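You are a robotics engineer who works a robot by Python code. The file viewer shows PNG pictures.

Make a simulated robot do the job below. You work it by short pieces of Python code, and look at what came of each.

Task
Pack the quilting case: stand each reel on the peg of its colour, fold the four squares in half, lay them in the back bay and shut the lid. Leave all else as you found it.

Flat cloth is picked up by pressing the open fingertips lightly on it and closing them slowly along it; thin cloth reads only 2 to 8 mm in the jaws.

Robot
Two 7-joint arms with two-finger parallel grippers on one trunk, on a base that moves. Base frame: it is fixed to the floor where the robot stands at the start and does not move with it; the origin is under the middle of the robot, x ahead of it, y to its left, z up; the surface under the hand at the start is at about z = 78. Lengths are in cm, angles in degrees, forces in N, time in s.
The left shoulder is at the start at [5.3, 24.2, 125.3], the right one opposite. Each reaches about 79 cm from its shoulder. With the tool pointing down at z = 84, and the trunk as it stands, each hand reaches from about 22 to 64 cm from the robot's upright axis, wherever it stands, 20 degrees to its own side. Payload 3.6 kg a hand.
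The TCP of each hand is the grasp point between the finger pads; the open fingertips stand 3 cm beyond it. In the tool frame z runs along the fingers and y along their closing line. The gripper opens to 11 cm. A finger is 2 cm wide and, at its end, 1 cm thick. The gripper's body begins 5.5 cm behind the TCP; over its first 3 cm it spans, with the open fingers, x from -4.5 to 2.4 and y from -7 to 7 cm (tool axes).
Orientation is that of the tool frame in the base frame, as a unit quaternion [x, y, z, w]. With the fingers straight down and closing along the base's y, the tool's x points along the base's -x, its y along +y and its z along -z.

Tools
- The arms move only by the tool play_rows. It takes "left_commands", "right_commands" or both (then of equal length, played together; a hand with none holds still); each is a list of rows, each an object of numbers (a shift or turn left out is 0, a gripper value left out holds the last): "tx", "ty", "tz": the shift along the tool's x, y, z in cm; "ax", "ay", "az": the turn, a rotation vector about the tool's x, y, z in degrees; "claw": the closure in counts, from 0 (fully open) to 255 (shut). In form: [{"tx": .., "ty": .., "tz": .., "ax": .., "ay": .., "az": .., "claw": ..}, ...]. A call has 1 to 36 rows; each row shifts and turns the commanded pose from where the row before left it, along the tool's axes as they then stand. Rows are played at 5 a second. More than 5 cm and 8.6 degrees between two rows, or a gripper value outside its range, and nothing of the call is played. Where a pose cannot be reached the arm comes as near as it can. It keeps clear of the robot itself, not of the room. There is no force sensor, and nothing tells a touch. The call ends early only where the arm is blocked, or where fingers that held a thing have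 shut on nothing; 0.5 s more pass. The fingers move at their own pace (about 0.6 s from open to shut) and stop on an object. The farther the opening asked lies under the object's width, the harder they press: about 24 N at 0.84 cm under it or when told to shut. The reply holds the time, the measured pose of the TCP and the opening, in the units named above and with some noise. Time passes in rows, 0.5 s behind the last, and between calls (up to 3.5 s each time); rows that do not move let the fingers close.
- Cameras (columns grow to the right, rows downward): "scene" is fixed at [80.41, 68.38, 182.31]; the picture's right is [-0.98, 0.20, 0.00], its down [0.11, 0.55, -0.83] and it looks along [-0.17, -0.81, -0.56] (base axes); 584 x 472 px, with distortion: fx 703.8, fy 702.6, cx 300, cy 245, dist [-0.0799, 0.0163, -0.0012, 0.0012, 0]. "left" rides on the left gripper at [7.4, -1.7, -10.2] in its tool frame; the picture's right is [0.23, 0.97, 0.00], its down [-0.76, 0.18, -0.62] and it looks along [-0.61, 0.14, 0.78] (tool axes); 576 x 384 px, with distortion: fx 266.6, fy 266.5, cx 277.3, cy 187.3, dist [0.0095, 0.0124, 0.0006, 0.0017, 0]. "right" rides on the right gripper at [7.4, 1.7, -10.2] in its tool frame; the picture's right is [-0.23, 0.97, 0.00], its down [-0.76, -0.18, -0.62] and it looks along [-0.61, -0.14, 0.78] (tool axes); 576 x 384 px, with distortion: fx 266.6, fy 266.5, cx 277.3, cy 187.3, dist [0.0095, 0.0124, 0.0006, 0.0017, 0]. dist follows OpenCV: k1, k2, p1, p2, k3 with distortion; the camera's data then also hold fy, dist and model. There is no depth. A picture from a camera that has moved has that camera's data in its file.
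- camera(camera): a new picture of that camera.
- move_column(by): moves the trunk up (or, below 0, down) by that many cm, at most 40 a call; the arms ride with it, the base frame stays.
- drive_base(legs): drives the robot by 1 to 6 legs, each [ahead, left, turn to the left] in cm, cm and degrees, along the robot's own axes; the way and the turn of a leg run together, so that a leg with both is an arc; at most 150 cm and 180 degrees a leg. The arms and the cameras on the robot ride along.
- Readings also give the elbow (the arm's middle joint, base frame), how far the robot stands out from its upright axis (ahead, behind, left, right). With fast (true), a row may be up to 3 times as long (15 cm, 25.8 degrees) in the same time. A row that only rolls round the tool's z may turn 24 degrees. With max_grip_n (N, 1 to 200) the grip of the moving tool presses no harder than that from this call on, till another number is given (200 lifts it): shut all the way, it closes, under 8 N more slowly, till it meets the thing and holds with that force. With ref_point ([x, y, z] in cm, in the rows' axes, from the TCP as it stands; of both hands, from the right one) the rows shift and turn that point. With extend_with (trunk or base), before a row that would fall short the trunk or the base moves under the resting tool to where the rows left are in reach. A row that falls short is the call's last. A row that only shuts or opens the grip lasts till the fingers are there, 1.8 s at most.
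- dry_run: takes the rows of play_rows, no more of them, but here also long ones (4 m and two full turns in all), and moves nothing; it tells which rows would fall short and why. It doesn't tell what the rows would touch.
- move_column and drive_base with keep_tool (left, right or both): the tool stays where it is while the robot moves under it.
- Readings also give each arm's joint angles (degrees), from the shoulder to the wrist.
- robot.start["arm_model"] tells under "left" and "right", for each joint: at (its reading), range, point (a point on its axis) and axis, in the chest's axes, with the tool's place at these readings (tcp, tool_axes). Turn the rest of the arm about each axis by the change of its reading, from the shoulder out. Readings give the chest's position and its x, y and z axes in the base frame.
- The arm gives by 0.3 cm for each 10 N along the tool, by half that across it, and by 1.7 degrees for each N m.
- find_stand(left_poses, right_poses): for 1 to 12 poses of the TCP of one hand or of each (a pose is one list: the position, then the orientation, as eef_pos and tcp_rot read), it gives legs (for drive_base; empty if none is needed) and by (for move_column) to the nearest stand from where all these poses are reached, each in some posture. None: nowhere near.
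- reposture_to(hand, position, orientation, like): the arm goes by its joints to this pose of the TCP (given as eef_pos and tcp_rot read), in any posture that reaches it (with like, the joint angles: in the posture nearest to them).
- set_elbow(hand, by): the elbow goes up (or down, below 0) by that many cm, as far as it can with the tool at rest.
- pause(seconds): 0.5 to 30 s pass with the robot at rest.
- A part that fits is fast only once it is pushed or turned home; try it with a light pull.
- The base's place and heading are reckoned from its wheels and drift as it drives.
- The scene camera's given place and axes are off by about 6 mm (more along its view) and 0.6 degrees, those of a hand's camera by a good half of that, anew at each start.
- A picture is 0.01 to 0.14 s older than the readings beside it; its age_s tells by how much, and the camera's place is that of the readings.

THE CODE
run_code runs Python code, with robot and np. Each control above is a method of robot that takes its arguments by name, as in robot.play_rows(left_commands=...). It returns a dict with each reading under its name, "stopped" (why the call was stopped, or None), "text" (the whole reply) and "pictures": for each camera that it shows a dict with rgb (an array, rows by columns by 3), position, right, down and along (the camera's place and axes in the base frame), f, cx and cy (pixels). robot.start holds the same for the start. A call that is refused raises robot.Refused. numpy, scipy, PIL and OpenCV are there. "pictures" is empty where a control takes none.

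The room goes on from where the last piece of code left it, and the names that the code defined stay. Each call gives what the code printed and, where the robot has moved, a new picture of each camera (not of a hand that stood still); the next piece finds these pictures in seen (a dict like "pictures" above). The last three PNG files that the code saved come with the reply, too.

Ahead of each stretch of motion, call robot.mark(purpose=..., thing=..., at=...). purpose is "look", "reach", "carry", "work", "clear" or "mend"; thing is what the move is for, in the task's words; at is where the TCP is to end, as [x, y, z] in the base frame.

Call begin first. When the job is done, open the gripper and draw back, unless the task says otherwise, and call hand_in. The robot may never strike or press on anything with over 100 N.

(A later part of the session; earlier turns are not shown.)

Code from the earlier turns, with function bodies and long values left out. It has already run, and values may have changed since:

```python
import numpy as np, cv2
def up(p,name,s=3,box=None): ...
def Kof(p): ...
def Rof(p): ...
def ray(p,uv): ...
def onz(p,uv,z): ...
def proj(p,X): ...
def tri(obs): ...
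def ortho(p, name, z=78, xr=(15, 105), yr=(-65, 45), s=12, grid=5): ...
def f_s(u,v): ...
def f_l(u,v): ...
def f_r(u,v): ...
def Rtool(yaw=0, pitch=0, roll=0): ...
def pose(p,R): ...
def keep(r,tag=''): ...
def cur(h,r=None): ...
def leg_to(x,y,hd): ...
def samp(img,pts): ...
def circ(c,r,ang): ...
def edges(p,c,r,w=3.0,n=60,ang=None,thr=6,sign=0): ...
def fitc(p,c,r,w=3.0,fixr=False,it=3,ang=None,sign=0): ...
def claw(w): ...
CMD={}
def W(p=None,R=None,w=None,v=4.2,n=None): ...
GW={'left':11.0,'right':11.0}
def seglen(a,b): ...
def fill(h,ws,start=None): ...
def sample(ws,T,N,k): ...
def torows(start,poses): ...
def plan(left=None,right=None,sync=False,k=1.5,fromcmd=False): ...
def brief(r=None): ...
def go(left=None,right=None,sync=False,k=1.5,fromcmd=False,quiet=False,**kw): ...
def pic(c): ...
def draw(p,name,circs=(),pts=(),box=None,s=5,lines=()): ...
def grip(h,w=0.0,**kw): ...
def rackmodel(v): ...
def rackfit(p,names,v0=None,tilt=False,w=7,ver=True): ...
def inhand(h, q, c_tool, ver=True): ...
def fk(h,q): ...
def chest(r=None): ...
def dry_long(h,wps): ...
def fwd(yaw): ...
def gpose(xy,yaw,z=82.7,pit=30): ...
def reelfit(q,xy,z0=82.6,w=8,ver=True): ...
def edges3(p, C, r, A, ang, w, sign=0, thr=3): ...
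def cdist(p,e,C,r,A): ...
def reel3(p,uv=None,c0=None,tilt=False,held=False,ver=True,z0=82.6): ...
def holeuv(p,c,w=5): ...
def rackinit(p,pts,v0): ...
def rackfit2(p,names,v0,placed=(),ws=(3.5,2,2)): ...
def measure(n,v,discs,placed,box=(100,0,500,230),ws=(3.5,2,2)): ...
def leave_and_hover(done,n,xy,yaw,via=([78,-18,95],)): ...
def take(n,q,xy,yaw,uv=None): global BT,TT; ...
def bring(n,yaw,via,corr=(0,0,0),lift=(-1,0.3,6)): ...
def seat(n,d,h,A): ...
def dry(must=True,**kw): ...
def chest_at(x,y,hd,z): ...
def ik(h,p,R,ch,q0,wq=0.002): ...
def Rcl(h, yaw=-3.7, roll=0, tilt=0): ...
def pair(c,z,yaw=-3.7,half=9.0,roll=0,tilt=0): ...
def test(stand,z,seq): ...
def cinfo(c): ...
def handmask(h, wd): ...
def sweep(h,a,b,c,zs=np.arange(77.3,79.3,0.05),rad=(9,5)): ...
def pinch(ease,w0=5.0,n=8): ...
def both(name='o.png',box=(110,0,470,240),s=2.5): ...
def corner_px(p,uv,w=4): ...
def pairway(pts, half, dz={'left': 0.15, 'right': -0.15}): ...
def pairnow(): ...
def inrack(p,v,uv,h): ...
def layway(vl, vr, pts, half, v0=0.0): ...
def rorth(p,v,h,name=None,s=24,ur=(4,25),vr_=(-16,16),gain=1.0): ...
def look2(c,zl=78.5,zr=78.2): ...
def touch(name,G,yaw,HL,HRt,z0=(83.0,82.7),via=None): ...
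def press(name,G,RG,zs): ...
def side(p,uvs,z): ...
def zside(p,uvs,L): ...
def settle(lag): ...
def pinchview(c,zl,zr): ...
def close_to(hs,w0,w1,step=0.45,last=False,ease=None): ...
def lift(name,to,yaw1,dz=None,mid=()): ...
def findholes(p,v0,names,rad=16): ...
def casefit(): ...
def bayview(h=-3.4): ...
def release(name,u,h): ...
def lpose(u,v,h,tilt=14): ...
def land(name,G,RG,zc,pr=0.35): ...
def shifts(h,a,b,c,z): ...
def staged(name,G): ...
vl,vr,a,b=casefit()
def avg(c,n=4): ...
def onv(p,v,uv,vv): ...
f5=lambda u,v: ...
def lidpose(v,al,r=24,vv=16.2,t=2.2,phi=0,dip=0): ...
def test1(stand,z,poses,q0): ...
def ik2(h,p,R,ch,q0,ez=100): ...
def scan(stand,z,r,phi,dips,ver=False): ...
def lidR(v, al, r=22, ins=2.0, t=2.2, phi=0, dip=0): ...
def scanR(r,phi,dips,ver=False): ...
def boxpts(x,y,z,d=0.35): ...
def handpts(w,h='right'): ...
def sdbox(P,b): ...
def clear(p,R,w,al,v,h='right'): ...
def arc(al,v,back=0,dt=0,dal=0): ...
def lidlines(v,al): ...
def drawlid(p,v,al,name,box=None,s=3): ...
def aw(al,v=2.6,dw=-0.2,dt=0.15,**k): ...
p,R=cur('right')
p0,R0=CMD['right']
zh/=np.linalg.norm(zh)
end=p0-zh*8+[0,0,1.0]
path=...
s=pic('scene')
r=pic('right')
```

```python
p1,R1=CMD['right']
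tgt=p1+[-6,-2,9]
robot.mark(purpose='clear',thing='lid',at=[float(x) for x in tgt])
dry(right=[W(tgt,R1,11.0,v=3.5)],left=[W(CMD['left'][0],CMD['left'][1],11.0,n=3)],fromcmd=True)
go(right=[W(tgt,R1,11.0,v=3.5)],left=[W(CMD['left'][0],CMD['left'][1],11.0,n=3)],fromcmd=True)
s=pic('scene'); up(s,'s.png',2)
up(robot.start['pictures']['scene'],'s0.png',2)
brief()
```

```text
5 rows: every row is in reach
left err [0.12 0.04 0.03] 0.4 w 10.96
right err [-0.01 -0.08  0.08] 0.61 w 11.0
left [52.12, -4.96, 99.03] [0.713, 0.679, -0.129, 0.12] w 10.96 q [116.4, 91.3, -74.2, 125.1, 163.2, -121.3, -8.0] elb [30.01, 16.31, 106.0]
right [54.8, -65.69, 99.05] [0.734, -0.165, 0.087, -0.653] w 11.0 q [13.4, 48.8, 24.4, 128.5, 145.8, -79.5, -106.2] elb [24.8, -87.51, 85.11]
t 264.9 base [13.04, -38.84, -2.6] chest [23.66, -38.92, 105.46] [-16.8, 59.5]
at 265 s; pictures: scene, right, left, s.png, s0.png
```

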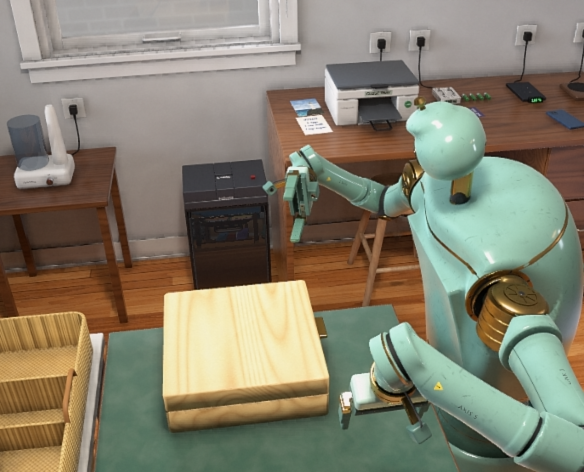

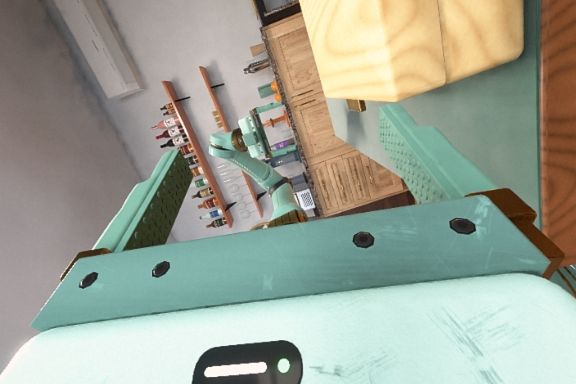

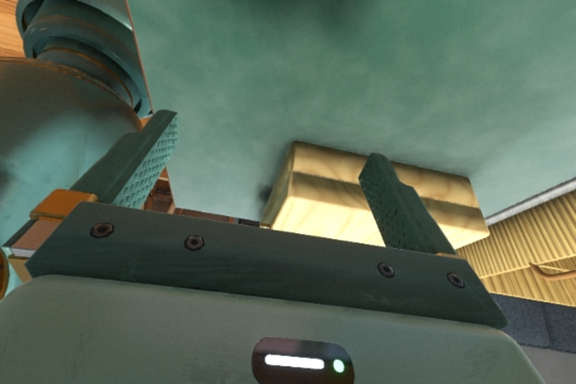

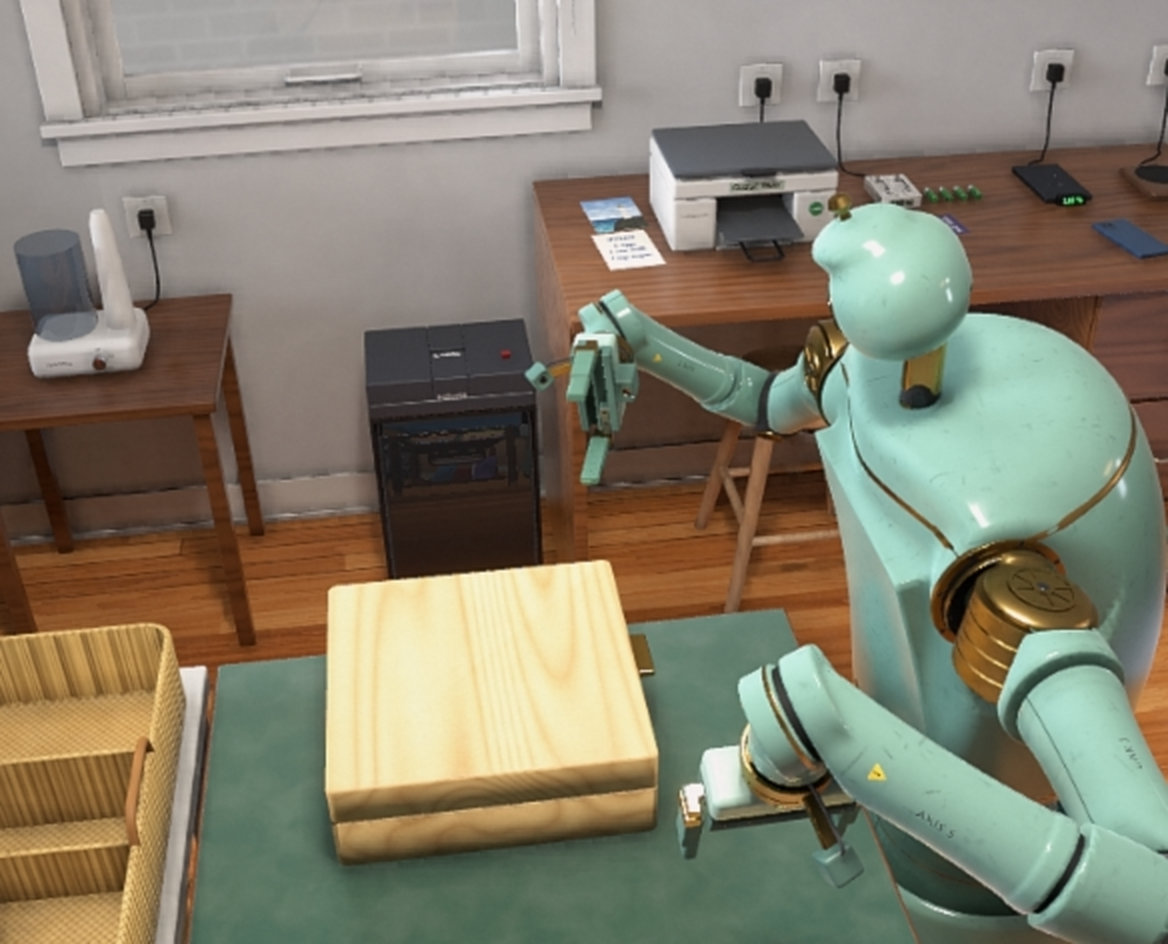

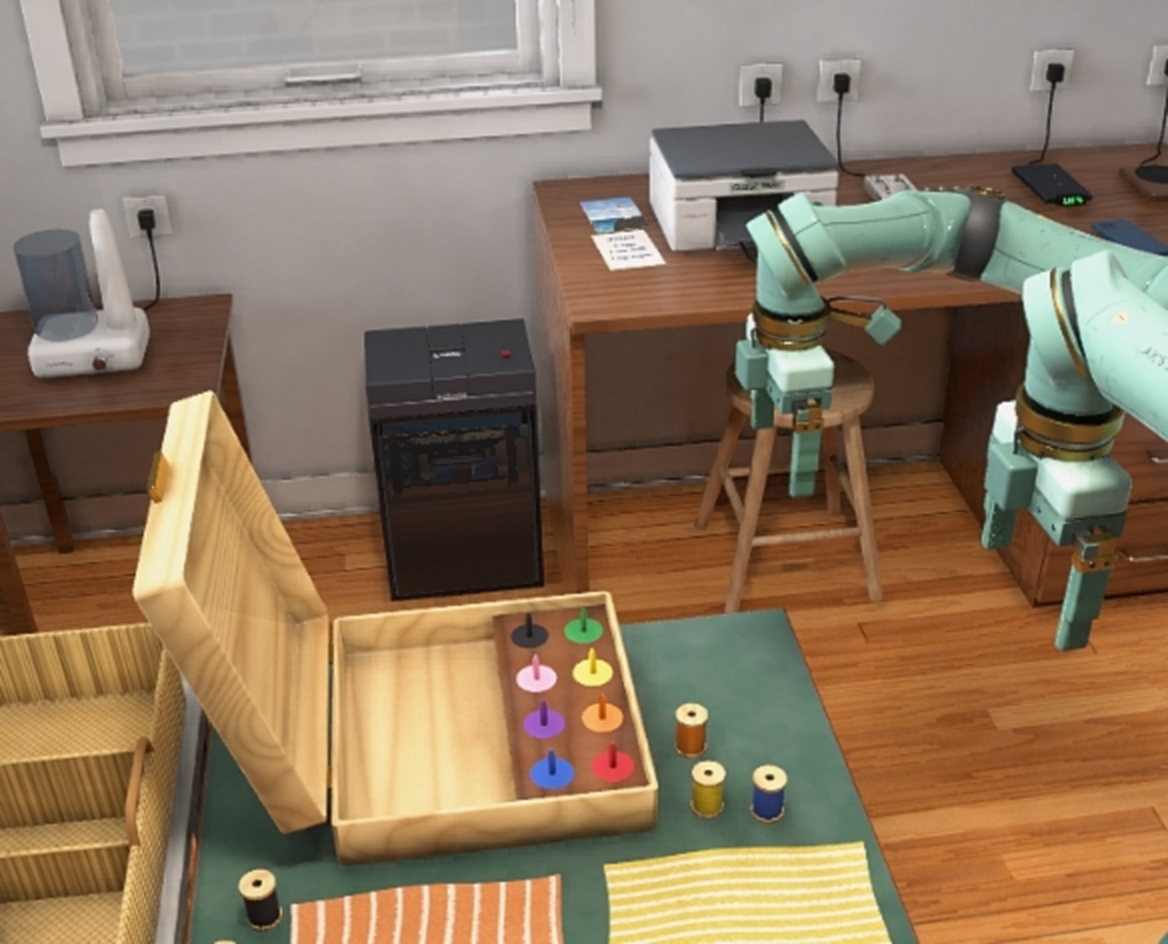

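Request:
hand_in()

```text
Handed in.
```

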